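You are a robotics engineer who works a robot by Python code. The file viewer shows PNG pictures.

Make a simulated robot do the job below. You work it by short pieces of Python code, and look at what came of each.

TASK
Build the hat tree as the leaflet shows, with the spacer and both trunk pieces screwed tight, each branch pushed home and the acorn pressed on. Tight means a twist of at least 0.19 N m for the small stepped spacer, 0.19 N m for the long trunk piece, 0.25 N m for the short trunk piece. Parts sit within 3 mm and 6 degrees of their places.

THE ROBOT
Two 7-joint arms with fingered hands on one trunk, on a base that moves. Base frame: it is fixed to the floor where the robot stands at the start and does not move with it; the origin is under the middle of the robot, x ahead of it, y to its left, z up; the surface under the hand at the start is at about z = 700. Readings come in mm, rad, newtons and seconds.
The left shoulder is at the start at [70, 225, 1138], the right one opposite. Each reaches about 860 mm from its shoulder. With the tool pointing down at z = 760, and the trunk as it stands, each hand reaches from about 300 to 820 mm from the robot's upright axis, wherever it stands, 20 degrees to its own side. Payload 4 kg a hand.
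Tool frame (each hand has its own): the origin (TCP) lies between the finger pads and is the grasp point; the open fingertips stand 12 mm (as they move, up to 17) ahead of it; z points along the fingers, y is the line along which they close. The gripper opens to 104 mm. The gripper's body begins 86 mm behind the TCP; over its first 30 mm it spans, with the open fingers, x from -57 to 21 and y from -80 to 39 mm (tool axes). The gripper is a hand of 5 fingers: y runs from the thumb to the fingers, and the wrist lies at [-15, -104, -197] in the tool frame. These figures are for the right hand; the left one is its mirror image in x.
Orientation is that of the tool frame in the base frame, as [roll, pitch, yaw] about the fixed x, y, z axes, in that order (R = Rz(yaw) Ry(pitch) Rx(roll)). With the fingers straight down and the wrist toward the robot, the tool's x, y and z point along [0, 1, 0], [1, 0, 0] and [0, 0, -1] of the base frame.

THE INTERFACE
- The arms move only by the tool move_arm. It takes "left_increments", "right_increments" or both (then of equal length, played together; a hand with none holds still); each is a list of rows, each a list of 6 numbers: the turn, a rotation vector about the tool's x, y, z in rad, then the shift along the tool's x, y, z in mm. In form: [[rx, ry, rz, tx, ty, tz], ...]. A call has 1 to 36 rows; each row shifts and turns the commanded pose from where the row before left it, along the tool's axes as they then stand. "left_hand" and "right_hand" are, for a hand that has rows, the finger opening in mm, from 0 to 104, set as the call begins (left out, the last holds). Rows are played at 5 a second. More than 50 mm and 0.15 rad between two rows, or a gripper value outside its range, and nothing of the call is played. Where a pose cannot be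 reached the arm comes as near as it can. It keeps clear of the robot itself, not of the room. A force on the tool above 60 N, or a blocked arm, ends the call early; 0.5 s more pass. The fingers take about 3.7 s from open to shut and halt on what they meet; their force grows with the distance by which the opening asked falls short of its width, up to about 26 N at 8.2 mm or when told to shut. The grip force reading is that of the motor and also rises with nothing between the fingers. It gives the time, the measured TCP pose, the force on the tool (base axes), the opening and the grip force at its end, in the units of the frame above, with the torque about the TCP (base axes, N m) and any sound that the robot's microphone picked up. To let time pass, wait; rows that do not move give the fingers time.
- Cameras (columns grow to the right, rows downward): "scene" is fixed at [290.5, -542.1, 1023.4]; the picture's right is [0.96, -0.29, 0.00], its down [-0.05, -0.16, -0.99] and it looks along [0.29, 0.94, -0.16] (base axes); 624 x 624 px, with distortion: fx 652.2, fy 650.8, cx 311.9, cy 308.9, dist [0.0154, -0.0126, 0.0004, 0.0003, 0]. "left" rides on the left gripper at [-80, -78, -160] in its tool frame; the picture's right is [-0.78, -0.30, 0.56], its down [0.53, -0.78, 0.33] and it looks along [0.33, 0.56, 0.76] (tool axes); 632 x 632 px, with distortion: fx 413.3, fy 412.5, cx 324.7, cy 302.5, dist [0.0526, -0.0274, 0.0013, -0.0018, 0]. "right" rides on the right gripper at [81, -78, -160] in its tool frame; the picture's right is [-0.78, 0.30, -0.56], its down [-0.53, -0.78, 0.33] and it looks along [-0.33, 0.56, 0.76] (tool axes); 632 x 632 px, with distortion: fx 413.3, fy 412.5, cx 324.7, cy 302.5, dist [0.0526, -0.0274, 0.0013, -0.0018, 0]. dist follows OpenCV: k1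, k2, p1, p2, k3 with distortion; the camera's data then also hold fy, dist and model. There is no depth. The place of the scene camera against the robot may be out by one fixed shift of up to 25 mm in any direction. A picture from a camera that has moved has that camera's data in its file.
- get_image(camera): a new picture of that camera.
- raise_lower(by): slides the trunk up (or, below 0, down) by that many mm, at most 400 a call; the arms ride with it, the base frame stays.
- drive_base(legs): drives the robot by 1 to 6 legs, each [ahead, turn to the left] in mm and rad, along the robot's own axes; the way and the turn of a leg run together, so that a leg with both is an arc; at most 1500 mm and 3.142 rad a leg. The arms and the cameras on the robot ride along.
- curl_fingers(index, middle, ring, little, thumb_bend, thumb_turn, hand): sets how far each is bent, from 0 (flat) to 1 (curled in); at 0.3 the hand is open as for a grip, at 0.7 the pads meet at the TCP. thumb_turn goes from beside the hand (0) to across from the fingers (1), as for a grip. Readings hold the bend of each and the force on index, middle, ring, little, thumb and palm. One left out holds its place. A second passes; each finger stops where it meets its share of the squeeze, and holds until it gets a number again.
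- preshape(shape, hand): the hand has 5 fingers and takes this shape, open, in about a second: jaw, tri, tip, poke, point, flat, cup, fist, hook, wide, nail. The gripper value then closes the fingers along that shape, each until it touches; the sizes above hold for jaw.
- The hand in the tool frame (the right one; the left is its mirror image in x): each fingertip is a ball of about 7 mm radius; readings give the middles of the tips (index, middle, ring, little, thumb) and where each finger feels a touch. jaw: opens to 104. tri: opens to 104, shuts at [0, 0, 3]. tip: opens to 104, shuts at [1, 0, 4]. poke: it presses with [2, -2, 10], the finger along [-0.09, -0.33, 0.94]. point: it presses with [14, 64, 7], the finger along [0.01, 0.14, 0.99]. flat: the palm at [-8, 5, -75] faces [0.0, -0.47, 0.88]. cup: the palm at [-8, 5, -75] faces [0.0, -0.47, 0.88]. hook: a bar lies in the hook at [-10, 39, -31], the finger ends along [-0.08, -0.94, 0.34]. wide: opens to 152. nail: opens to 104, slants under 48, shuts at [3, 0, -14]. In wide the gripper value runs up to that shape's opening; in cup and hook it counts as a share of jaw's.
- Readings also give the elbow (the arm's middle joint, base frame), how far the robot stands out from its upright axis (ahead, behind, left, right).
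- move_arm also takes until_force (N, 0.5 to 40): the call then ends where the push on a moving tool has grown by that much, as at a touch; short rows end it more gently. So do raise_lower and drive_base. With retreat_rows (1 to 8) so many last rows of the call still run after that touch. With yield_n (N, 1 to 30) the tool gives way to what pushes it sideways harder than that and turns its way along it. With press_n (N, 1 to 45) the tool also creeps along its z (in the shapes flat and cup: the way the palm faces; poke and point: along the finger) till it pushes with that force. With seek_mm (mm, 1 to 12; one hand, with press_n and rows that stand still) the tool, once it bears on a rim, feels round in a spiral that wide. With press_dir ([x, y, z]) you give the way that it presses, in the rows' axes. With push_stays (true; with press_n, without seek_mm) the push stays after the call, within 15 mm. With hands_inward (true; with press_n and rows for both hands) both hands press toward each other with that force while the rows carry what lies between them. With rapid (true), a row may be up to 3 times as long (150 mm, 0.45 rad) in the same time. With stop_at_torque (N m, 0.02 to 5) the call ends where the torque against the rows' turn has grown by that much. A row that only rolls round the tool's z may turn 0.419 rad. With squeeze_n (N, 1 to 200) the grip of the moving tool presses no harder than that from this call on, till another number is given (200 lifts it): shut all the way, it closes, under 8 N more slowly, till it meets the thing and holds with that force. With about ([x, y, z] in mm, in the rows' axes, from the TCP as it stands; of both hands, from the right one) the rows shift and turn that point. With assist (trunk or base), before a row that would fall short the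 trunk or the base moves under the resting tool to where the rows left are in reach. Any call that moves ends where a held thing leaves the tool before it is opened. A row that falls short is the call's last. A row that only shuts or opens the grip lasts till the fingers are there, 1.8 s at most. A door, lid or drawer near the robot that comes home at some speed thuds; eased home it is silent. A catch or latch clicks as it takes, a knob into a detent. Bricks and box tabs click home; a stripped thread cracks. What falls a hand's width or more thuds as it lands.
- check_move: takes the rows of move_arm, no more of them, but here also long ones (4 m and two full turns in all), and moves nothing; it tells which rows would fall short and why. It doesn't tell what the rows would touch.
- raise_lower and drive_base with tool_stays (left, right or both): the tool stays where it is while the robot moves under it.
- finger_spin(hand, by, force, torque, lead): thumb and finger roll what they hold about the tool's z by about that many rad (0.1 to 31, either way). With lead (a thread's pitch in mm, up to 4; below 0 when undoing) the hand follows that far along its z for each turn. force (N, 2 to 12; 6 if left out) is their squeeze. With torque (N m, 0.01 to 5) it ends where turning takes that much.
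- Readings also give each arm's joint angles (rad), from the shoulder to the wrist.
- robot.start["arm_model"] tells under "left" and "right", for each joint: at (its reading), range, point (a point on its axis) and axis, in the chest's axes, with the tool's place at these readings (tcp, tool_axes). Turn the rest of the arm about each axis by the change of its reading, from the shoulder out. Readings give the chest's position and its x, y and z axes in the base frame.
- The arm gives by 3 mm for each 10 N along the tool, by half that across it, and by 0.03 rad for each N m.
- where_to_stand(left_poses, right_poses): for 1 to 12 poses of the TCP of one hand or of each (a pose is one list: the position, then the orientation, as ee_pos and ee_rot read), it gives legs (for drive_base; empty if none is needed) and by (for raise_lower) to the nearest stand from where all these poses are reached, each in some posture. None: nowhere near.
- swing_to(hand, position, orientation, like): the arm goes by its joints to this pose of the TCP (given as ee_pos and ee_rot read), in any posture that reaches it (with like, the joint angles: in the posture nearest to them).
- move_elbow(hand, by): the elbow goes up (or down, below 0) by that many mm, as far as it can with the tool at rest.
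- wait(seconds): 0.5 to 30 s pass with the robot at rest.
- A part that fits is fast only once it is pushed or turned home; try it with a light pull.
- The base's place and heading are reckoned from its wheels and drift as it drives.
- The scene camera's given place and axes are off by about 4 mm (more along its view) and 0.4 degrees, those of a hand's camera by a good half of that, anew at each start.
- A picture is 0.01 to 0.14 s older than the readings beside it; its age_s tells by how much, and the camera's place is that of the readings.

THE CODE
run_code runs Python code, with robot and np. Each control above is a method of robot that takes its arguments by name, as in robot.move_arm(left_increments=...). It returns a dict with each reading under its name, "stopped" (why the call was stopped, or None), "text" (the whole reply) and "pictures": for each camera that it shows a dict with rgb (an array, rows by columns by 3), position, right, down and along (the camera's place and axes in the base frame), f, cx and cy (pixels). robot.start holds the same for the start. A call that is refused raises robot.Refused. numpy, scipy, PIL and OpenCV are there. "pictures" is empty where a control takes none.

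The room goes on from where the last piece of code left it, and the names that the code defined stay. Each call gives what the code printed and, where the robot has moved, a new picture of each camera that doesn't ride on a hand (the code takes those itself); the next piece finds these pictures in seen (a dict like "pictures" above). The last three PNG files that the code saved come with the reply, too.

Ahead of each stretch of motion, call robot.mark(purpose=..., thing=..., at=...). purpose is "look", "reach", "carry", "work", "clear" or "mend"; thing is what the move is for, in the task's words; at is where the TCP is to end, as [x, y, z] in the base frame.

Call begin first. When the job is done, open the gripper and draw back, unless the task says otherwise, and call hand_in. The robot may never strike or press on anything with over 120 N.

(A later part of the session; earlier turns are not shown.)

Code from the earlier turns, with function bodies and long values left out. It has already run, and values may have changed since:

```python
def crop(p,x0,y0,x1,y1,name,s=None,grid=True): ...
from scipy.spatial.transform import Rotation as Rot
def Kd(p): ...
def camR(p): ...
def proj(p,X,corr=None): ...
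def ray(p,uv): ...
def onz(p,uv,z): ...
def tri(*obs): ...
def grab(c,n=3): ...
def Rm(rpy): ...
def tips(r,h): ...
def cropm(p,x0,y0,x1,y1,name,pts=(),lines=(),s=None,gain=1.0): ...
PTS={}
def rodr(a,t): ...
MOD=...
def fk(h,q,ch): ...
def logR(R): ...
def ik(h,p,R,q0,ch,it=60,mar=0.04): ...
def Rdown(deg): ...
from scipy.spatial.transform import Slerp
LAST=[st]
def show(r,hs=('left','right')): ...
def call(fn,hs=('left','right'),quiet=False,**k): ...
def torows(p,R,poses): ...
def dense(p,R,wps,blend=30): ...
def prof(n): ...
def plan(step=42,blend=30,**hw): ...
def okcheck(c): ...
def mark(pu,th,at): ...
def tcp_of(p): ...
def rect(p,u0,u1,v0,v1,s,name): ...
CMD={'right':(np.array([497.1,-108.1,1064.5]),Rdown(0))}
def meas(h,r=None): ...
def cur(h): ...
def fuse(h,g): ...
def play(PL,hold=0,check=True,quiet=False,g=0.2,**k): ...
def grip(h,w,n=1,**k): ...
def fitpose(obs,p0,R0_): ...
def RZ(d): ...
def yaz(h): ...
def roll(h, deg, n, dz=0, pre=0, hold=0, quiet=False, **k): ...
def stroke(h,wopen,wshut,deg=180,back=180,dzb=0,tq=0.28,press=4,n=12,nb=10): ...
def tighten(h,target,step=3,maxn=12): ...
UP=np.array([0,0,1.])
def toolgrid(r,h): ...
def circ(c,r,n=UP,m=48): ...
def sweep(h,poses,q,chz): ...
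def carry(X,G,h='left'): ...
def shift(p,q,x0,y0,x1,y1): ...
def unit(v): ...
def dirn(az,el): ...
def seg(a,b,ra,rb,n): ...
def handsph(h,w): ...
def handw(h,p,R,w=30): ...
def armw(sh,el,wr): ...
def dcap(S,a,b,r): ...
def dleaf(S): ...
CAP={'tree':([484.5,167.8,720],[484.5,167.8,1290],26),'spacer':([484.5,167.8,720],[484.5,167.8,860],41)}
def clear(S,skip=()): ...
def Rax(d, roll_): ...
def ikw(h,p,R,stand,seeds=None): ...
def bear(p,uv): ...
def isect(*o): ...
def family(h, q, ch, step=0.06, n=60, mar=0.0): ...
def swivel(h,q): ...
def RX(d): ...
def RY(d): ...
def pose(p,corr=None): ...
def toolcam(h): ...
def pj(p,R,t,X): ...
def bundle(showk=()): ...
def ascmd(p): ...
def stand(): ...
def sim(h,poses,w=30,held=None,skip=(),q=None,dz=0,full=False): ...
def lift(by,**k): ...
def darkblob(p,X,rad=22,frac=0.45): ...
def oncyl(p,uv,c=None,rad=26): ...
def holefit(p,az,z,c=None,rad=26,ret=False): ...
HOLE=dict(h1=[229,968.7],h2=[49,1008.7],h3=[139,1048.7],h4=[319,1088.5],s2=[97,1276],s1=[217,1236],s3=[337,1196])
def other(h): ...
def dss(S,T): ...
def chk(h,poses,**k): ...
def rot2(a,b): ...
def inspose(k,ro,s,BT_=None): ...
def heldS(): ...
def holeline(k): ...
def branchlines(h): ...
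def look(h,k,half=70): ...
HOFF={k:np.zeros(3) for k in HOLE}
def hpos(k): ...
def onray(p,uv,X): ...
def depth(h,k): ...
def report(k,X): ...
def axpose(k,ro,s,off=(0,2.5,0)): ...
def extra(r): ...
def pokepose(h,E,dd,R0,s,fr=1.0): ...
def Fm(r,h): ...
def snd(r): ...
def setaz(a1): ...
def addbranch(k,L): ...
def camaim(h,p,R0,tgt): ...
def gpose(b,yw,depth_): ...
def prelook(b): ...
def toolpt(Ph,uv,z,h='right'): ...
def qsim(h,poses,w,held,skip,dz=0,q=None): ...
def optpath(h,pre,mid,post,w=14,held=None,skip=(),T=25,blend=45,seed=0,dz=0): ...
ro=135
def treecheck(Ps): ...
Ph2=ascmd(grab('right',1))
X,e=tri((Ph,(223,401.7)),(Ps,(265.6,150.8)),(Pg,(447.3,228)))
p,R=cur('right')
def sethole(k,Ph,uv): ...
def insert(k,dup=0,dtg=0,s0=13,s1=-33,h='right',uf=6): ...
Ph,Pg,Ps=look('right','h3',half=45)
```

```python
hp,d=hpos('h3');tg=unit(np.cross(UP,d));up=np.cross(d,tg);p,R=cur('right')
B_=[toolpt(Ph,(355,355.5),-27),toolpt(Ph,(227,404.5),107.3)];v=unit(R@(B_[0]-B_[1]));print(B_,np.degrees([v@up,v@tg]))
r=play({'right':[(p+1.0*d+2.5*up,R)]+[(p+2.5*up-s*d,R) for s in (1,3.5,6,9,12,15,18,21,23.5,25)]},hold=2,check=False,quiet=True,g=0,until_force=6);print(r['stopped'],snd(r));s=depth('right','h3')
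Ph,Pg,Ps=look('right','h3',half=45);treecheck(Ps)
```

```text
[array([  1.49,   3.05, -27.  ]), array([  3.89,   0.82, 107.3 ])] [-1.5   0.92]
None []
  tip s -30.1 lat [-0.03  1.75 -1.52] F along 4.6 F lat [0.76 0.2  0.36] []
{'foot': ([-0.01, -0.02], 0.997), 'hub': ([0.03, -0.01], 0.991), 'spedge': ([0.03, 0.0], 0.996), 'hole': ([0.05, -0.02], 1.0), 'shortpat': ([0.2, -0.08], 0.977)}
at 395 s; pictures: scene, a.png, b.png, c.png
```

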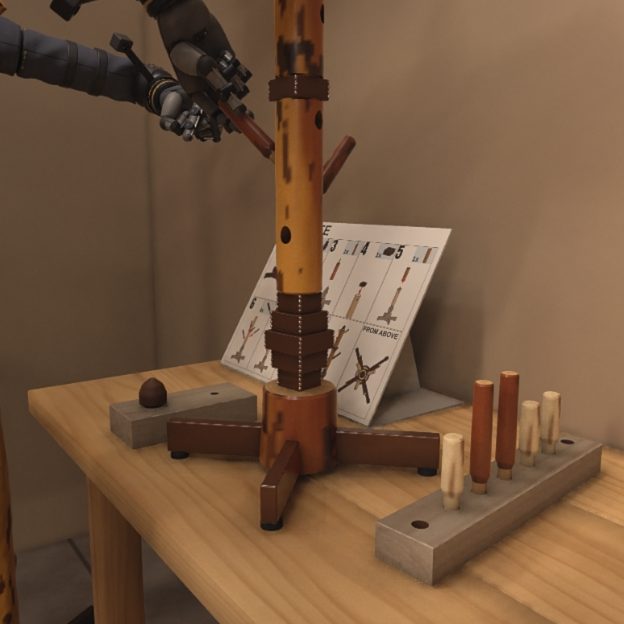

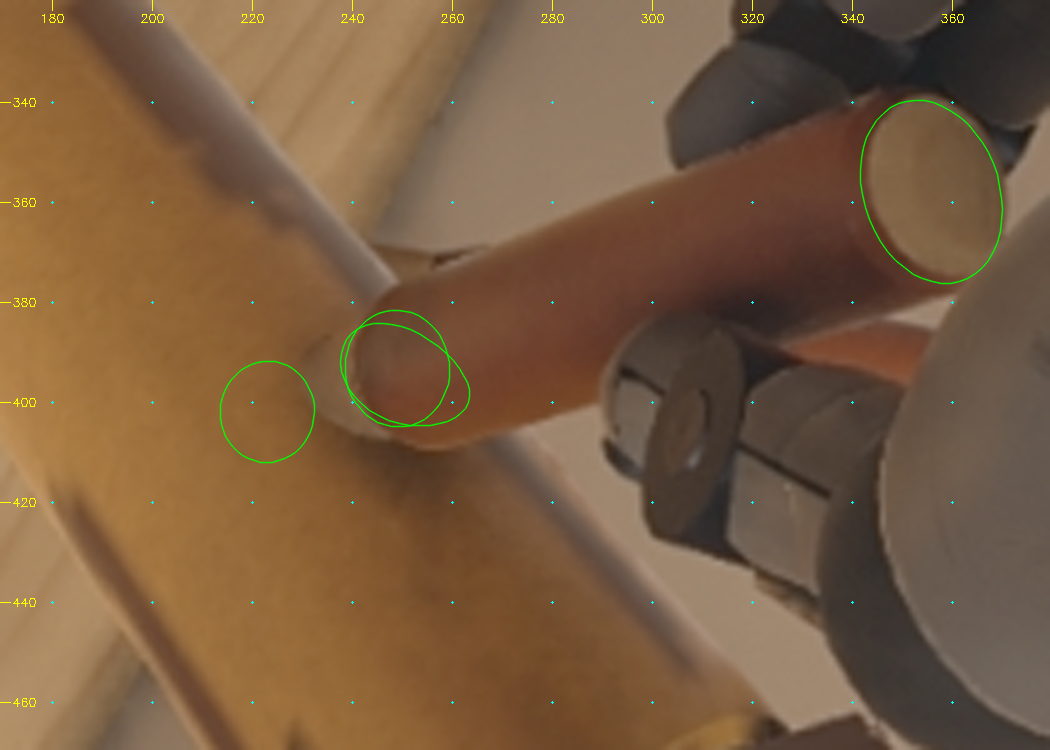

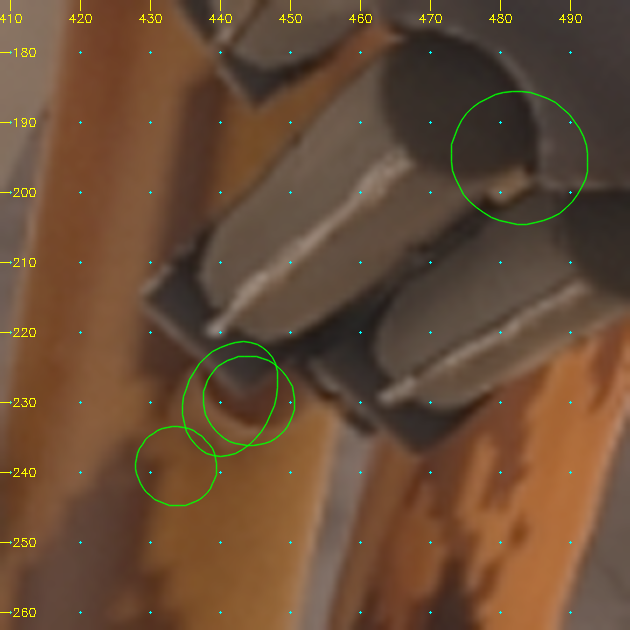

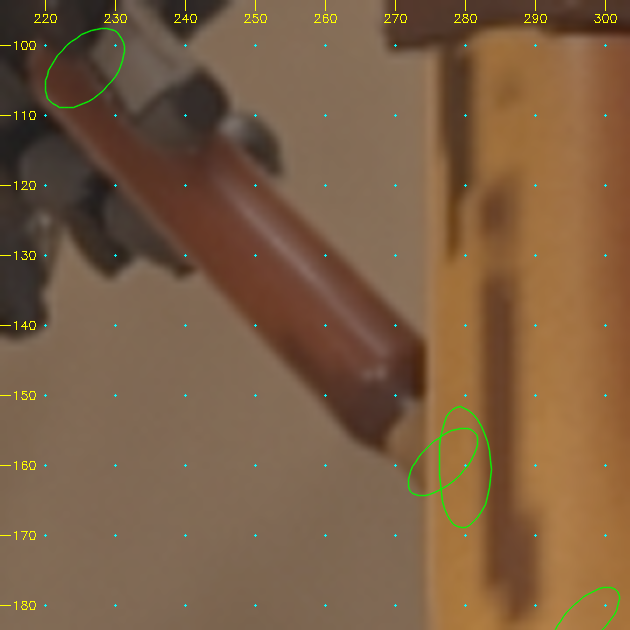

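```python
p,R=cur('right')
r=play({'right':[(p-3*d,R)]},hold=2,check=False,quiet=True,g=0);depth('right','h3');Sa=grab('scene')
r=play({'right':[(p+2.5*d,R),(p+6.5*d,R)]},hold=2,check=False,quiet=True,g=0);depth('right','h3');Sb=grab('scene')
for P_,n in ((Sa,'a.png'),(Sb,'b.png')): cropm(P_,235,115,295,175,n,[hp],gain=1.4,s=12)
print(shift(Ps,Sa,255,135,274,165),shift(Ps,Sb,255,135,274,165))
```

```text
tip s -29.8 lat [ 1.14  1.98 -0.9 ] F along 8.1 F lat [0.57 0.14 0.28] []
  tip s -26.2 lat [0.77 0.25 0.33] F along -0.2 F lat [ 0.04  0.28 -0.21] []
(array([0.06, 0.35]), 0.995) (array([-1.31, -2.58]), 0.981)
at 397 s; pictures: scene, a.png, b.png
```

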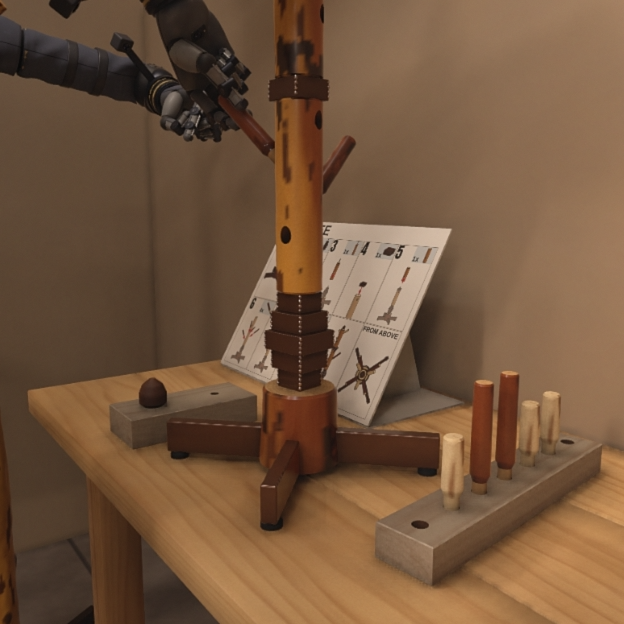

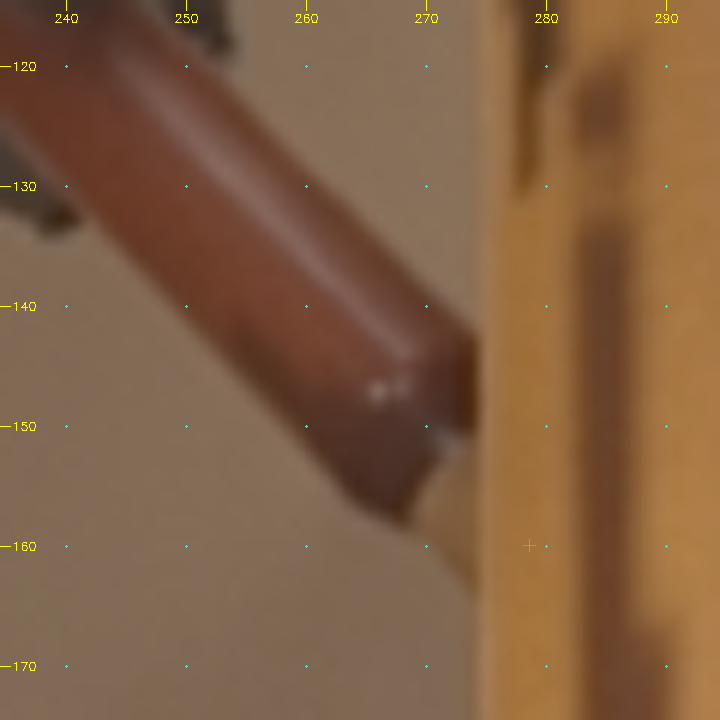

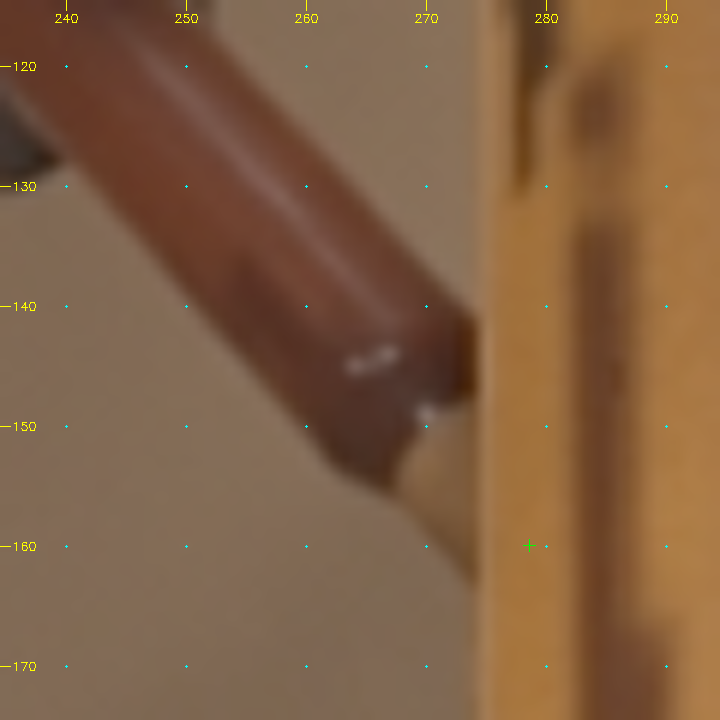

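```python
r=play({'right':[(p+2*d-0.5*up,R),(p-2.5*d-0.5*up,R)]},hold=2,check=False,quiet=True,g=0);depth('right','h3')
mark('clear','dark branch',p+50*d)
r=grip('right',33,quiet=True);fuse('right',0.5)
HOFF['h3']=np.zeros(3);addbranch('h3',106)
p,R=cur('right');Sc=grab('scene');print(shift(Sa,Sc,255,135,274,165));treecheck(Sc)
G=gpose('b3',-25,26);Rm_=Slerp([0,1],Rot.from_matrix([R,G[1]]))
W=optpath('right',[(p+58*d,R)],[(np.array([320,170,1150.]),Rm_(0.3).as_matrix()),(np.array([380,20,1040.]),Rdown(30)),(np.array([560,-30,980.]),Rdown(0))],[(G[0]+[0,0,100],G[1]),(G[0]+[0,0,55],G[1])],w=33,T=35,blend=35)
PL=plan(blend=35,right=W);o_=chk('right',PL['right'],w=33,full=True)
```

```text
tip s -30.0 lat [-0.38  1.79 -1.8 ] F along 6.9 F lat [ 0.48 -0.55  0.81] []
(array([-0.49,  0.17]), 0.982)
{'foot': ([-0.02, -0.02], 0.997), 'hub': ([0.05, -0.02], 0.991), 'spedge': ([0.01, 0.02], 0.999), 'hole': ([0.01, -0.0], 1.0), 'shortpat': ([0.02, -0.13], 0.977)}
opt 602 5979 2353 [array([ 355.,  245., 1228.]), array([330.,  31., 993.]), array([573., -40., 924.])]
[ 425.57  236.95 1110.49] e0 m0.21 (5, 'h3') (32, 'tree') (999, '') [ 476.    3. 1341.] [ 1.55 -0.19 -1.7   1.67  1.04 -1.75  0.49]
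[ 409.71  251.67 1134.08] e0 m0.16 (9, 'h3') (42, 'tree') (999, '') [ 466.   17. 1363.] [ 1.62 -0.24 -1.68  1.64  1.11 -1.75  0.51]
[ 389.55  255.54 1167.42] e0 m0.17 (37, 'h3') (65, 'tree') (999, '') [ 466.   14. 1388.] [ 1.7  -0.23 -1.61  1.7   1.19 -1.73  0.57]
[ 369.45  249.06 1202.33] e0 m0.23 (73, 'h3') (91, 'tree') (999, '') [ 474.   -3. 1407.] [ 1.75 -0.17 -1.51  1.8   1.25 -1.72  0.65]
[ 355.99  234.76 1212.34] e0 m0.27 (85, 'h3') (106, 'tree') (999, '') [ 480.  -16. 1415.] [ 1.77 -0.13 -1.48  1.89  1.28 -1.71  0.78]
[ 351.11  210.48 1190.26] e0 m0.29 (70, 'h3') (106, 'tree') (999, '') [ 484.  -23. 1415.] [ 1.77 -0.1  -1.54  1.98  1.28 -1.72  0.96]
[ 348.05  184.08 1161.35] e0 m0.29 (55, 'h3') (102, 'tree') (999, '') [ 486.  -27. 1412.] [ 1.77 -0.09 -1.63  2.05  1.28 -1.72  1.16]
[ 344.99  157.68 1132.45] e0 m0.29 (49, 'h3') (98, 'tree') (999, '') [ 489.  -30. 1407.] [ 1.76 -0.08 -1.71  2.11  1.28 -1.72  1.35]
[ 341.93  131.27 1103.54] e0 m0.29 (58, 'h3') (96, 'tree') (999, '') [ 492.  -32. 1399.] [ 1.74 -0.07 -1.8   2.16  1.28 -1.72  1.53]
[ 338.87  104.87 1074.63] e0 m0.29 (69, 'collar') (95, 'tree') (999, '') [ 495.  -34. 1386.] [ 1.7  -0.06 -1.89  2.2   1.26 -1.71  1.7 ]
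[ 335.81   78.47 1045.72] e0 m0.29 (79, 'collar') (97, 'tree') (999, '') [ 499.  -39. 1368.] [ 1.65 -0.05 -1.98  2.23  1.24 -1.71  1.87]
[ 332.87   52.11 1016.86] e0 m0.27 (96, 'tree') (104, 'tree') (999, '') [ 503.  -47. 1347.] [ 1.59 -0.02 -2.06  2.24  1.2  -1.71  2.02]
[343.79  30.78 993.91] e0 m0.25 (100, 'tree') (115, 'tree') (999, '') [ 511.  -69. 1333.] [ 1.56  0.05 -2.14  2.26  1.13 -1.68  2.12]
[376.33  17.3  980.18] e0 m0.24 (88, 'tree') (128, 'tree') (999, '') [ 522. -108. 1335.] [ 1.57  0.17 -2.21  2.28  1.   -1.62  2.16]
[415.08   6.07 969.09] e0 m0.24 (87, 'tree') (131, 'tree') (999, '') [ 529. -151. 1339.] [ 1.58  0.3  -2.27  2.27  0.86 -1.55  2.18]
[453.83  -5.16 958.  ] e0 m0.27 (73, 'collar') (126, 'collar') (999, '') [ 529. -200. 1332.] [ 1.56  0.45 -2.29  2.24  0.72 -1.49  2.17]
[492.57 -16.38 946.91] e0 m0.28 (54, 'collar') (116, 'rs') (999, '') [ 523. -245. 1323.] [ 1.53  0.58 -2.28  2.19  0.59 -1.41  2.16]
[531.32 -27.61 935.82] e0 m0.29 (52, 'collar') (88, 'rs') (999, '') [ 513. -279. 1316.] [ 1.49  0.69 -2.27  2.13  0.49 -1.31  2.17]
[567.61 -33.83 926.3 ] e0 m0.31 (59, 'collar') (78, 'rs') (999, '') [ 508. -293. 1311.] [ 1.47  0.73 -2.26  2.03  0.45 -1.23  2.22]
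[597.26 -26.53 921.02] e0 m0.35 (54, 'collar') (89, 'rs') (999, '') [ 512. -278. 1306.] [ 1.45  0.69 -2.21  1.92  0.53 -1.23  2.25]
[623.38 -12.03 918.  ] e0 m0.40 (56, 'collar') (96, 'collar') (999, '') [ 519. -248. 1300.] [ 1.44  0.59 -2.16  1.78  0.66 -1.28  2.26]
[642.34  -1.51 904.33] e0 m0.43 (49, 'b3') (80, 'collar') (999, '') [ 522. -223. 1287.] [ 1.4   0.51 -2.13  1.63  0.73 -1.29  2.27]
[647.53   1.37 882.75] e0 m0.43 (31, 'b3') (81, 'collar') (999, '') [ 520. -210. 1273.] [ 1.35  0.47 -2.13  1.54  0.73 -1.27  2.27]
[647.53   1.37 870.2 ] e0 m0.43 (20, 'b3') (82, 'tree') (999, '') [ 518. -206. 1265.] [ 1.33  0.46 -2.14  1.51  0.71 -1.25  2.28]
right 24 rows: err 0.0 margin 0.16 hand (5, 'h3') arm (32, 'tree') held (999, '') elbow [ 518. -206. 1265.] sw 112 [ 1.33  0.46 -2.14  1.51  0.71 -1.25  2.28]
  other arm 68
   every row is in reach
at 400 s; pictures: scene
```

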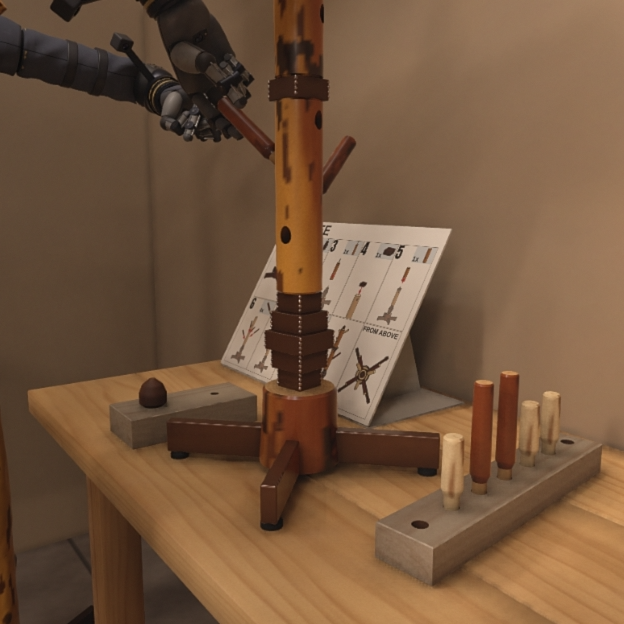

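```python
W2=list(W);W2[1]=(np.array([345,228,1185.]),W[1][1]);PL2=plan(blend=35,right=W2);O,_=qsim('right',PL2['right'],33,None,());print(O.round(2).T)
if O[3:-3,2].min()>36 and O[:,1].min()>0.1: PL=PL2
mark('reach','dark branch',G[0])
r=play(PL,g=0.5);print(r['right_elbow'],r['right_joint angles'])
Ph,Ps=prelook('b3');treecheck(Ps);Pg=grab('left')
hp,d=hpos('h3');u=proj(Ps,hp+55*d);cropm(Ps,u[0]-50,u[1]-50,u[0]+50,u[1]+50,'c.png',[hp+106*d],[circ(hp+106*d,7.8,d),circ(hp+10*d,6.8,d)],gain=1.4,s=9)
```

```text
[[  0.03   0.03   0.04   0.02   0.02   0.03   0.05   0.05   0.04   0.03   0.01   0.01   0.     0.     0.     0.02   0.03   0.02   0.     0.     0.
    0.     0.     0.  ]
 [  0.22   0.17   0.18   0.24   0.27   0.25   0.25   0.25   0.25   0.26   0.27   0.27   0.25   0.24   0.24   0.27   0.26   0.27   0.3    0.34   0.39
    0.42   0.42   0.42]
 [  5.07   7.5   25.44  49.9   60.35  53.43  49.89  51.89  65.9   74.7   83.7   98.05  99.68  88.    87.52  72.68  53.61  52.43  58.94  53.95  56.41
   48.74  30.61  20.16]
 [ 30.9   38.82  55.8   75.78  87.38  89.31  90.15  90.88  92.04  94.38  98.41 105.9  117.11 128.37 130.93 125.79 118.22  89.35  78.97  90.71  95.92
   80.38  80.8   81.99]
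 [999.   999.   999.   999.   999.   999.   999.   999.   999.   999.   999.   999.   999.   999.   999.   999.   999.   999.   999.   999.   999.
  999.   999.   999.  ]]
t 405.8 stopped: None
  right [650.0, 1.1, 871.1] z [-0.001, 0.002, -1.0] yaz -25.0 F [-0.4, 0.3, 0.6] T [-0.05, -0.02, 0.0] open 33.2 grip 0.2 ff [0.1, 0.1, 0.0, 0.1, 0.0, 0.0]
   {"right joints allow a turn about the tool's z of": [1.92, -3.142]}
   meas-cmd [ 2.47 -0.27  0.9 ] [ 0.14  0.03 -0.03]
[510.2, -219.8, 1246.6] [1.251, 0.497, -2.019, 1.504, 0.654, -1.293, 2.213]
[289.54 386.66]
[508.95 372.23]
{'foot': ([-0.01, 0.0], 0.997), 'hub': ([-0.02, 0.02], 0.999), 'spedge': ([-0.0, -0.03], 0.998), 'hole': ([-0.01, -0.02], 1.0), 'shortpat': ([0.02, 0.15], 0.986)}
at 406 s; pictures: scene, a.png, b.png, c.png
```

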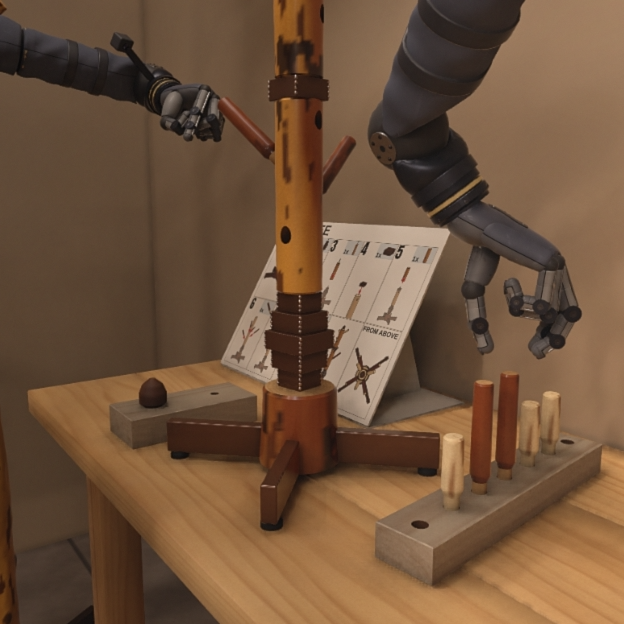

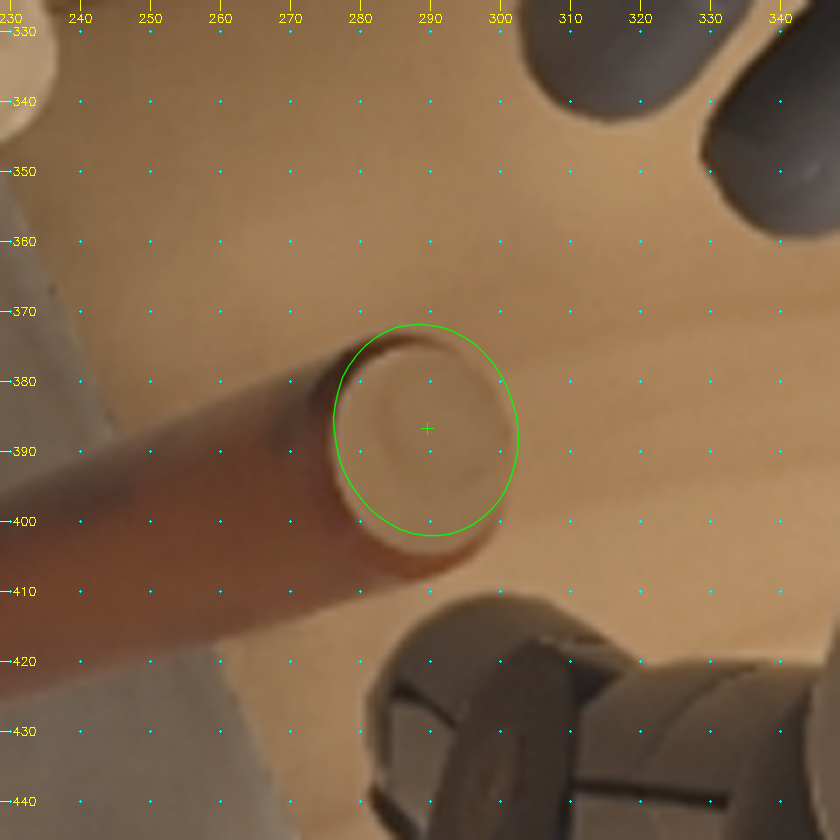

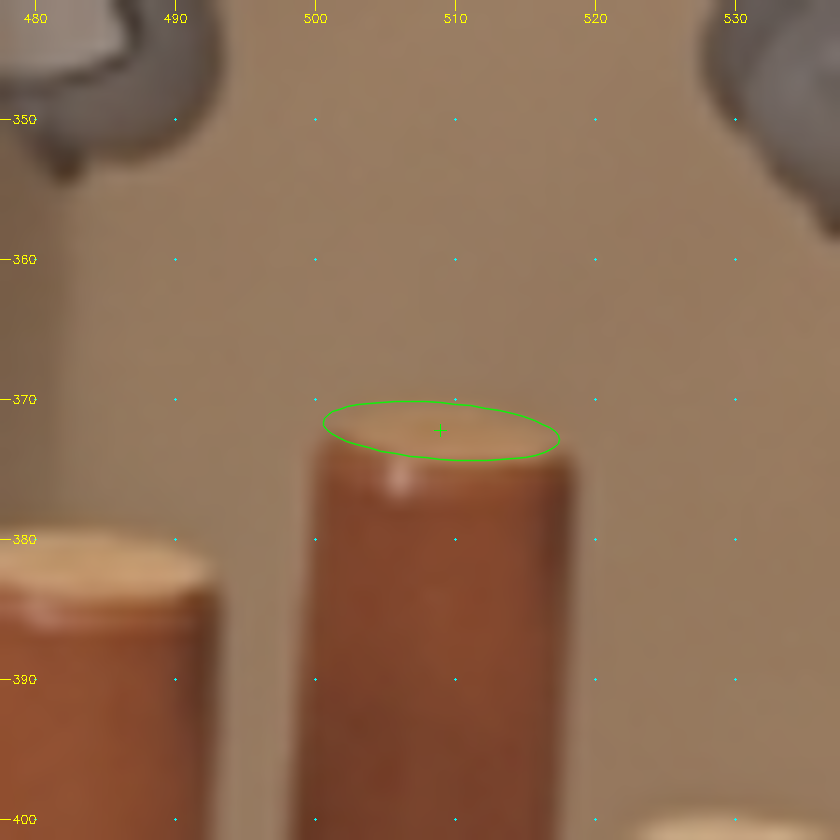

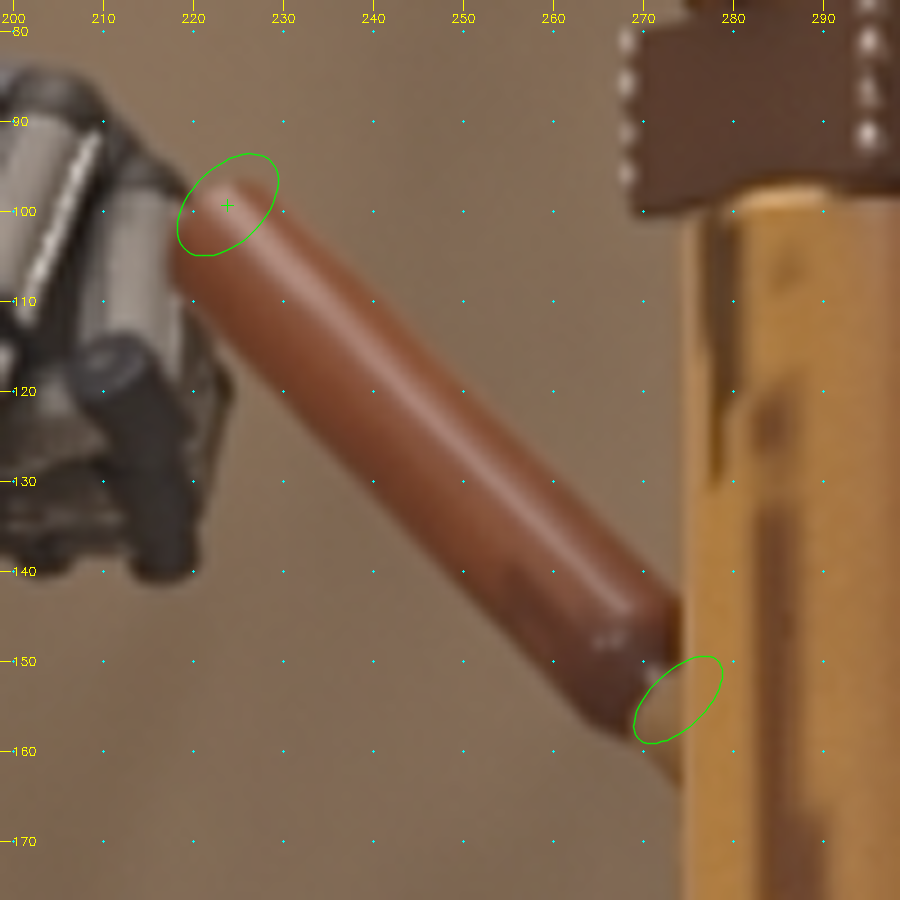

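```python
X=onz(Ph,(289,389.7),PTS['b3'][2]);dG=X-PTS['b3'];print(dG);G=(G[0]+dG,G[1])
BT=[np.array([1.5,3.5,-27]),np.array([4,0,107.])]
sv=dict(CMD)
for ro_ in (-60,-45,-30,-10,10):
    I=inspose('h1',ro_,20);I2=inspose('h1',ro_,45);Rm_=Slerp([0,1],Rot.from_matrix([G[1],I[1]]))
    W=[(G[0]+[0,0,150],G[1]),(np.array([500,-30,1000.]),Rm_(0.2).as_matrix()),(np.array([390,0,1040.]),Rm_(0.7).as_matrix()),I2,I]
    PLr=plan(blend=45,right=W);print(ro_,I[0]);o_=sim('right',PLr['right']+[inspose('h1',ro_,s) for s in (0,-30)],w=14,held=heldS(),skip=('b3',));print(o_[-3]['q'],o_[-3]['el'])
```

```text
[-1.58  0.36  0.  ]
-60 [ 390.28   88.53 1051.15]
right 17 rows: err 95.6 margin 0.00 hand (27, 'collar') arm (76, 'collar') held (-25, 'tree') elbow [ 339. -277. 1066.] sw 34 [ 0.34  0.49 -1.6   2.16 -1.12 -1.62  1.86]
[ 0.3   0.52 -1.65  2.31 -1.2  -1.7   1.76] [ 328.81 -289.62 1065.74]
-45 [ 389.72   89.24 1051.17]
right 16 rows: err 161.0 margin 0.00 hand (29, 'tree') arm (76, 'collar') held (-25, 'tree') elbow [ 288. -261. 1041.] sw 20 [ 0.17  0.39 -1.42  2.14 -1.15 -1.65  1.93]
[ 0.13  0.41 -1.48  2.29 -1.23 -1.72  1.83] [ 275.86 -273.43 1041.78]
-30 [ 389.31   90.01 1051.36]
right 16 rows: err 215.8 margin 0.00 hand (31, 'tree') arm (76, 'collar') held (-25, 'tree') elbow [ 237. -237. 1026.] sw 9 [ 0.03  0.26 -1.27  2.12 -1.17 -1.66  2.  ]
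[-0.02  0.29 -1.33  2.27 -1.25 -1.74  1.91] [ 222.94 -249.66 1027.23]
-10 [ 389.04   91.06 1051.87]
right 16 rows: err 217.5 margin 0.00 hand (33, 'tree') arm (76, 'collar') held (-25, 'tree') elbow [ 167. -195. 1021.] sw -7 [-0.14  0.07 -1.08  2.11 -1.19 -1.65  2.09]
[-0.19  0.09 -1.15  2.25 -1.28 -1.72  2.01] [ 150.66 -207.25 1023.67]
10 [ 389.1    92.01 1052.59]
right 17 rows: err 201.1 margin 0.00 hand (36, 'tree') arm (76, 'collar') held (-25, 'tree') elbow [ 123. -146. 1029.] sw -17 [-0.23 -0.12 -0.94  2.1  -1.16 -1.68  2.2 ]
[-0.32 -0.12 -1.01  2.25 -1.27 -1.72  2.11] [  93.92 -155.53 1037.07]
at 406 s; pictures: none, as the robot has not moved
```

```python
def selfmotion(h,p,R,q0,dz=0,n=70):
    o,M=stand();o=o+[0,0,dz];pl=M.T@(p-o);Rl=M.T@R;m=MOD[h];lo=m['rng'][:,0];hi=m['rng'][:,1];out=[]
    def solve(q,it):
        for k in range(it):
            pp,RR,Ps,As=fk(h,q,[0,0,0]);e=np.r_[(pl-pp)/300,logR(Rl@RR.T)];J=np.vstack([np.cross(As,pp-Ps).T/300,As.T])
            dq=J.T@np.linalg.solve(J@J.T+1e-4*np.eye(6),e);q=q+dq*min(1,0.3/max(np.abs(dq).max(),1e-9))
        return q,np.linalg.norm(e),J,Ps
    qs,e,J,Ps=solve(np.array(q0,float),40)
    if e>0.01: return []
    for sg in (1,-1):
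        q=qs.copy();nv=sg*np.linalg.svd(J)[2][-1]
        for i in range(n):
            q,e,Jn,Ps=solve(q+0.1*nv,2);v=np.linalg.svd(Jn)[2][-1];nv=v*np.sign(v@nv);qw=(q+np.pi)%(2*np.pi)-np.pi
            Pw=Ps@M.T+o;out.append((np.minimum(qw-lo,hi-qw).min(),swivel(h,q),qw,Pw))
    return out
def scan(k,rolls,s_,dz=0,h='right'):
    for ro_ in rolls:
        p_,R_=axpose(k,ro_,s_);O=[x for x in selfmotion(h,p_,R_,LAST[0][h+'_joint angles'],dz) if x[0]>0.08]
        if not O: print(k,ro_,'-');continue
        b=max(O,key=lambda x:x[0]);print(k,ro_,'sw',sorted(set(int(x[1]//15*15) for x in O)),'best %.2f sw %d'%b[:2],b[2],'el',b[3][3].round(),'wr',b[3][5].round(),clear(armw(b[3][1],b[3][3],b[3][5])))
scan('h1',range(-150,211,30),120)
```

```text
h1 -150 -
h1 -120 sw [-45, -30, -15, 0, 15, 30, 45, 60, 75, 90] best 0.09 sw 17 [-0.44  0.55 -0.61  2.43 -0.31 -0.36  0.06] el [ 152. -367. 1082.] wr [ 281.  -87. 1118.] (254, 'collar')
h1 -90 sw [-60, -45, -30, -15, 0, 15, 30, 45, 60, 75] best 0.15 sw -30 [-0.72  0.13 -0.5   2.37 -0.68 -0.2   0.45] el [  18. -276. 1091.] wr [ 237.  -56. 1102.] (262, 'collar')
h1 -60 sw [-75, -60, -45, -30, -15, 0, 15, 30] best 0.20 sw -58 [-0.86 -0.16 -0.55  2.31 -1.53 -0.27  1.42] el [ -43. -197. 1126.] wr [ 205.  -10. 1107.] (259, 'collar')
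h1 -30 sw [-75, -60, -45, -30, -15, 0, 15] best 0.25 sw -46 [-0.69 -0.11 -0.79  2.27 -1.52 -0.88  1.76] el [  -4. -197. 1090.] wr [ 194.   38. 1132.] (246, 'collar')
h1 0 sw [-60, -45, -30, -15, 0] best 0.26 sw -31 [-0.46 -0.14 -0.94  2.25 -1.35 -1.44  2.01] el [  53. -166. 1053.] wr [ 207.   77. 1170.] (224, 'collar')
h1 30 sw [-30, 90, 105, 120] best 0.24 sw 112 [ 1.66 -0.14 -2.15  2.26  1.17 -1.77 -1.83] el [ 486.  -14. 1367.] wr [ 240.   95. 1211.] (97, 'tree')
h1 60 sw [75, 90, 105, 120, 135] best 0.22 sw 94 [ 1.48  0.16 -1.91  2.3   1.1  -1.74 -1.7 ] el [ 520. -103. 1312.] wr [ 284.   88. 1244.] (119, 'tree')
h1 90 sw [45, 60, 75, 90, 105, 120, 135, 150] best 0.16 sw 64 [ 0.99  0.41 -1.43  2.35  0.91 -1.84 -1.71] el [ 484. -199. 1181.] wr [ 328.   58. 1260.] (125, 'tree')
h1 120 sw [15, 30, 45, 60, 75, 90, 105, 120, 135] best 0.10 sw 33 [ 0.4   0.37 -0.84  2.41  0.71 -1.88 -1.82] el [ 360. -234. 1066.] wr [ 360.   12. 1255.] (133, 'tree')
h1 150 -
h1 180 -
h1 210 -
at 406 s; pictures: none, as the robot has not moved
```

```python
for ro_ in (30,50,70,90):
    I=inspose('h4',ro_,18);I2=inspose('h4',ro_,45);Rm_=Slerp([0,1],Rot.from_matrix([G[1],I[1]]))
    W=[(G[0]+[0,0,100],G[1]),(G[0]+[0,-5,190],Rm_(0.3).as_matrix()),I2,I]
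    PLr=plan(blend=35,right=W);print(ro_,I[0]);o_=sim('right',PLr['right']+[inspose('h4',ro_,s) for s in (0,-30)],w=14,held=heldS(),skip=('b3',),full=ro_==70)
print(clear(handw('right',*G,33),skip=('b3',)))
```

```text
30 [ 557.81   72.14 1171.9 ]
right 14 rows: err 0.0 margin 0.42 hand (40, 'collar') arm (50, 'rs') held (-25, 'tree') elbow [ 479. -356. 1350.] sw 96 [ 1.59  0.96 -1.75  2.09  1.33 -0.74  1.63]
50 [ 557.37   72.82 1172.79]
right 13 rows: err 0.0 margin 0.47 hand (37, 'collar') arm (50, 'rs') held (-25, 'tree') elbow [ 494. -329. 1352.] sw 93 [ 1.59  0.87 -1.66  2.04  1.41 -1.03  1.91]
70 [ 557.29   73.69 1173.6 ]
[647.75   1.41 886.8 ] e0 m0.55 (44, 'b2') (80, 'collar') (27, 'b4') [ 514. -224. 1257.] [ 1.28  0.51 -2.01  1.55  0.67 -1.32  2.21]
[646.46   0.98 919.12] e0 m0.58 (71, 'b2') (82, 'collar') (29, 'b2') [ 517. -239. 1276.] [ 1.34  0.57 -1.99  1.64  0.72 -1.35  2.18]
[645.95  -0.73 959.52] e0 m0.63 (95, 'collar') (101, 'rs') (33, 'b2') [ 516. -264. 1299.] [ 1.41  0.65 -1.93  1.72  0.83 -1.34  2.12]
[643.29  -0.42 999.09] e0 m0.69 (117, 'tree') (82, 'rs') (62, 'b2') [ 511. -287. 1319.] [ 1.47  0.72 -1.87  1.77  0.97 -1.32  2.04]
[ 633.26    6.99 1036.36] e0 m0.68 (126, 'tree') (71, 'rs') (102, 'b2') [ 506. -302. 1333.] [ 1.52  0.78 -1.81  1.81  1.11 -1.32  1.99]
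[ 618.66   18.8  1072.2 ] e0 m0.67 (129, 'tree') (65, 'rs') (121, 'tree') [ 503. -312. 1344.] [ 1.56  0.81 -1.75  1.84  1.25 -1.33  1.97]
[ 604.06   30.61 1108.05] e0 m0.65 (128, 'collar') (61, 'rs') (93, 'tree') [ 499. -319. 1354.] [ 1.6   0.83 -1.68  1.86  1.38 -1.35  1.95]
[ 589.46   42.42 1143.89] e0 m0.64 (112, 'collar') (59, 'rs') (66, 'tree') [ 496. -325. 1362.] [ 1.63  0.85 -1.62  1.87  1.51 -1.36  1.95]
[ 574.39   55.44 1173.11] e0 m0.64 (97, 'tree') (58, 'rs') (35, 'collar') [ 495. -327. 1367.] [ 1.65  0.86 -1.57  1.88  1.62 -1.36  1.96]
[ 563.01   66.71 1181.72] e0 m0.62 (82, 'tree') (59, 'rs') (14, 'collar') [ 496. -324. 1367.] [ 1.65  0.85 -1.55  1.89  1.66 -1.35  1.99]
[ 557.29   73.69 1173.6 ] e0 m0.61 (73, 'tree') (61, 'rs') (7, 'collar') [ 499. -320. 1365.] [ 1.63  0.84 -1.56  1.9   1.64 -1.33  2.02]
[ 548.82   84.04 1161.55] e0 m0.59 (59, 'tree') (65, 'rs') (-3, 'tree') [ 502. -312. 1360.] [ 1.62  0.81 -1.58  1.92  1.61 -1.31  2.06]
[ 534.7   101.29 1141.48] e0 m0.57 (35, 'collar') (74, 'rs') (-25, 'tree') [ 508. -298. 1353.] [ 1.59  0.77 -1.6   1.94  1.55 -1.27  2.13]
right 13 rows: err 0.0 margin 0.55 hand (35, 'collar') arm (58, 'rs') held (-25, 'tree') elbow [ 508. -298. 1353.] sw 91 [ 1.59  0.77 -1.6   1.94  1.55 -1.27  2.13]
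90 [ 557.58   74.66 1174.23]
right 13 rows: err 0.0 margin 0.43 hand (34, 'collar') arm (76, 'rs') held (-25, 'tree') elbow [ 519. -266. 1349.] sw 89 [ 1.57  0.66 -1.55  1.79  1.7  -1.48  2.33]
(14, 'b2')
at 406 s; pictures: none, as the robot has not moved
```

```python
ro=65
mark('reach','dark branch',G[0])
r=play(plan(step=16,right=[G]))
r=grip('right',3,n=3);print(r['right_fingertips'])
assert r['right_opening']>8 and r['right_grip_force']>8
CAP.pop('b3',None);p,R=cur('right')
I=inspose('h4',ro,18);I2=inspose('h4',ro,45);Rm_=Slerp([0,1],Rot.from_matrix([R,I[1]]))
W=[(p+[0,0,100],R),(p+[0,-5,190],Rm_(0.3).as_matrix()),I2,I]
PL=plan(blend=30,step=36,right=W);o_=sim('right',PL['right'],w=14,held=heldS())
mark('carry','dark branch',I[0])
r=play(PL,g=0.4);print(r['right_elbow'],r['right_fingertips'])
Ph,Pg,Ps=look('right','h4',half=45);treecheck(Ps)
```

```text
t 408.0 stopped: None
  right [645.4, 1.0, 815.7] z [0.0, 0.002, -1.0] yaz -25.0 F [0.5, -0.1, 0.3] T [0.02, 0.03, 0.0] open 33.2 grip 0.1 ff [0.0, 0.0, 0.0, 0.0, 0.0, 0.1]
   {"right joints allow a turn about the tool's z of": [1.396, -2.793]}
   meas-cmd [-0.55 -0.73  0.5 ] [ 0.12 -0.02 -0.03]
t 410.1 stopped: None
  right [645.7, 0.5, 816.2] z [-0.001, 0.0, -1.0] yaz -25.0 F [-0.2, -0.7, -0.3] T [-0.05, -0.06, 0.01] open 10.3 grip 19.1 ff [9.3, 12.2, 0.0, 0.1, 16.7, 0.0]
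   {'left_mean force': [-0.03, 0.08, 0.01], 'right_mean force': [0.19, -0.35, 0.36], 'right_touch': [[6.9, 9.0, 4.0], [-4.1, 7.4, 7.4], None, None, [1.5, -6.6, 1.2]], "right joints allow a turn about the tool's z of": [1.396, -2.793]}
   meas-cmd [-0.14 -1.08  0.9 ] [-0.01  0.03 -0.02]
[[10.2, 12.3, 3.6], [-8.3, 11.0, 5.0], [-24.1, -5.6, -63.2], [-35.2, -6.7, -68.9], [1.6, -11.0, 2.0]]
right 14 rows: err 0.0 margin 0.52 hand (17, 'b2') arm (55, 'rs') held (7, 'collar') elbow [ 495. -328. 1365.] sw 91 [ 1.64  0.86 -1.58  1.93  1.62 -1.27  1.96]
t 413.4 stopped: None
  right [556.7, 72.5, 1172.0] z [-0.458, 0.552, -0.697] yaz -17.1 F [0.0, 0.1, -0.3] T [0.0, -0.03, 0.04] open 8.9 grip 19.2 ff [17.3, 16.7, 0.0, 0.0, 15.6, 0.1]
   {'right_touch': [[6.3, 11.9, 4.6], [-6.3, 5.5, 6.3], None, None, [0.9, -6.5, 3.3]], "right joints allow a turn about the tool's z of": [1.92, -4.363]}
   meas-cmd [-0.58 -0.96 -1.41] [-0.37 -0.14 -0.16]
[492.9, -327.8, 1359.7] [[8.3, 14.7, 3.9], [-10.6, 7.5, 2.6], [-24.8, -4.0, -64.2], [-36.6, -6.0, -70.7], [1.5, -11.4, 2.0]]
{'foot': ([-0.03, 0.0], 0.997), 'hub': ([-0.01, 0.02], 0.999), 'spedge': ([0.0, -0.03], 0.998), 'hole': ([-0.01, -0.02], 1.0), 'shortpat': ([0.03, 0.06], 0.993)}
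at 413 s; pictures: scene, a.png, b.png, c.png
```

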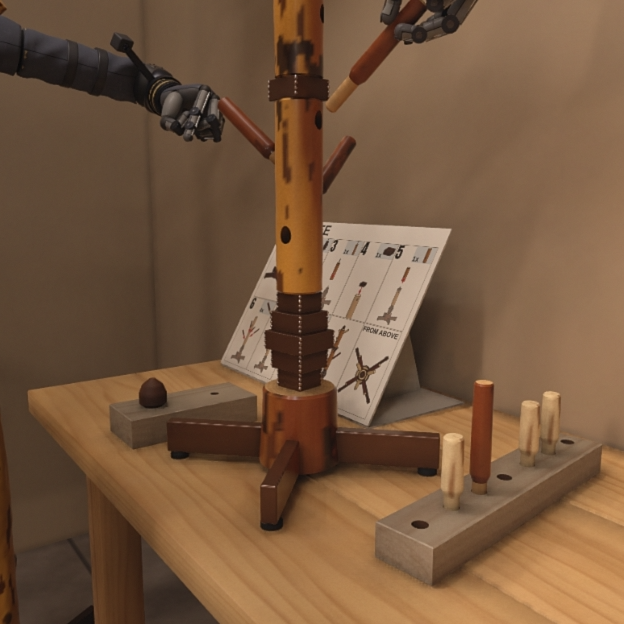

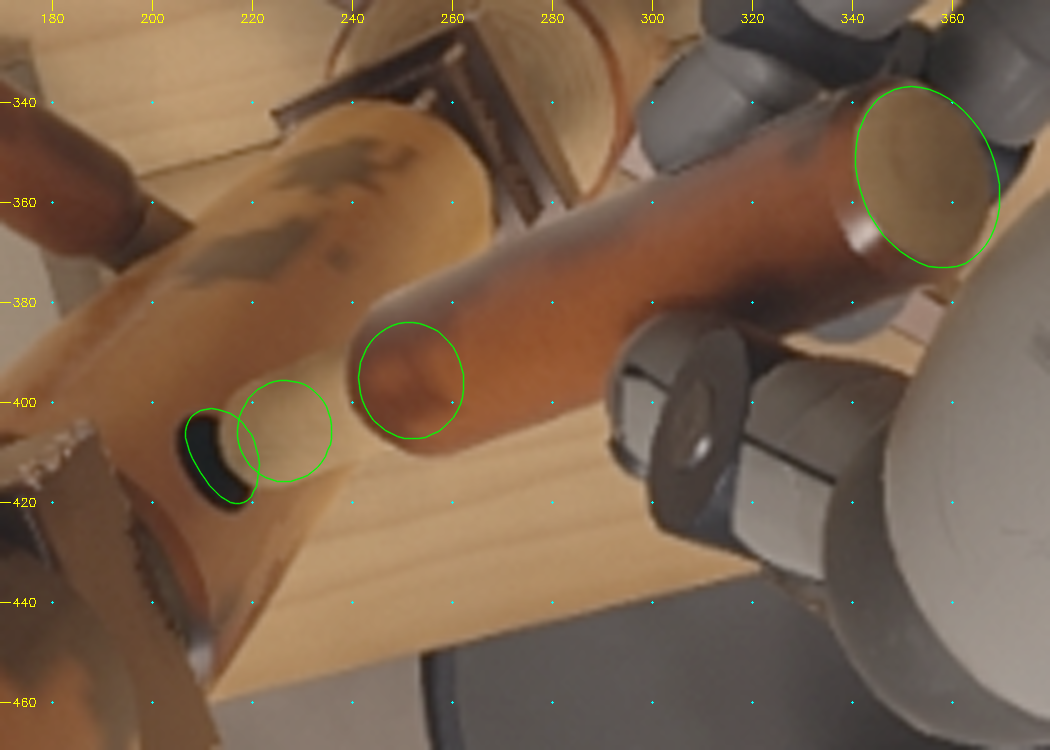

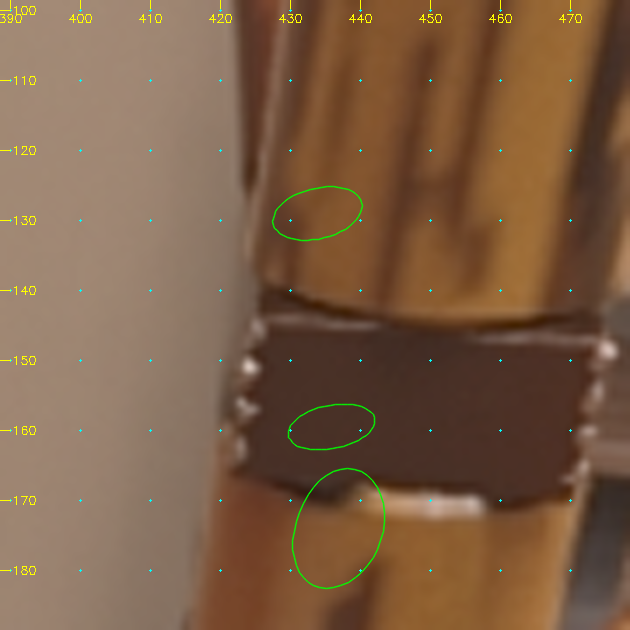

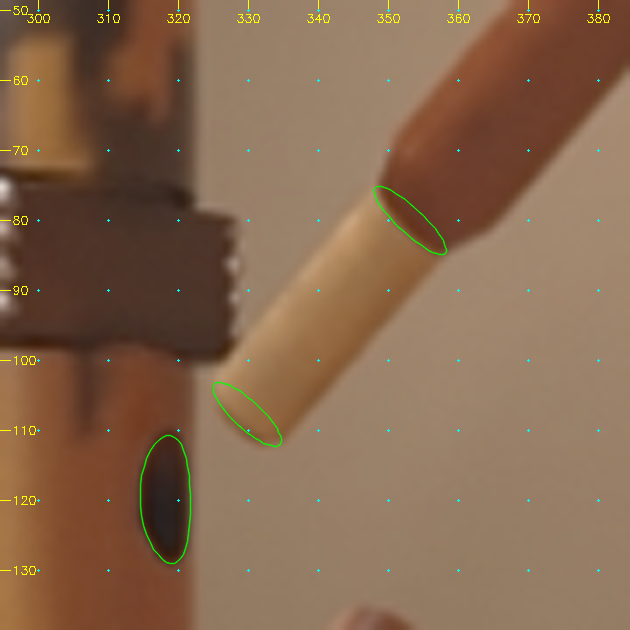

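```python
def reaim(k,Ph,top,tip,hole,ztop=-27,ztip=107.3):
    global BT
    BT=[toolpt(Ph,top,ztop),toolpt(Ph,tip,ztip)];sethole(k,Ph,hole);hp,d=hpos(k);tg=unit(np.cross(UP,d));up=np.cross(d,tg);p,R=cur('right');v=p+R@BT[1]-hp;a=unit(R@(BT[0]-BT[1]))
    print(BT,'tip s %.1f up %.1f tg %.1f; lean up %.1f tg %.1f'%(v@d,v@up,v@tg,np.degrees(a@up),np.degrees(a@tg)));return v@d
def slide(k,ro,s0,bias=1.3,s1=-33,uf=7,dtg=0):
    hp,d=hpos(k);tg=unit(np.cross(UP,d));up=np.cross(d,tg);P=[]
    for s in list(np.arange(s0-2.5,s1+2,-3.3))+[s1]:
        p,R=inspose(k,ro,s);P.append((p+bias*up*np.clip((s+26)/14,0,1)+dtg*tg,R))
    mark('work',TH,P[-2][0])
    r=play({'right':P},hold=2,check=False,quiet=True,g=0,until_force=uf);print(r['stopped'],snd(r));return r,depth('right',k)
TH='dark branch'
s0=reaim('h4',Ph,(354,354.5),(223.7,406.3),(212.7,411.8))
r,s=slide('h4',ro,s0)
Ph,Pg,Ps=look('right','h4',half=45);treecheck(Ps)
```

```text
HOFF [0.24 0.2  3.85]
[array([  2.1,   3.2, -27. ]), array([  5.39,  -1.19, 107.3 ])] tip s 14.8 up -2.0 tg 0.0; lean up -0.3 tg -0.2
stopped in row 7 (right hand): the held thing left the tool; the commanded pose is now the measured one ['heard: thud, thud']
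  tip s -3.4 lat [0.59 1.34 0.73] F along 0.1 F lat [ 0.53 -0.02 -0.39] ['heard: thud, thud']
{'foot': ([-0.03, -0.0], 0.997), 'hub': ([-0.01, 0.03], 0.999), 'spedge': ([0.02, -0.01], 0.998), 'hole': ([-0.01, -0.0], 1.0), 'shortpat': ([0.02, 0.06], 0.993)}
at 416 s; pictures: scene, a.png, b.png, c.png
```

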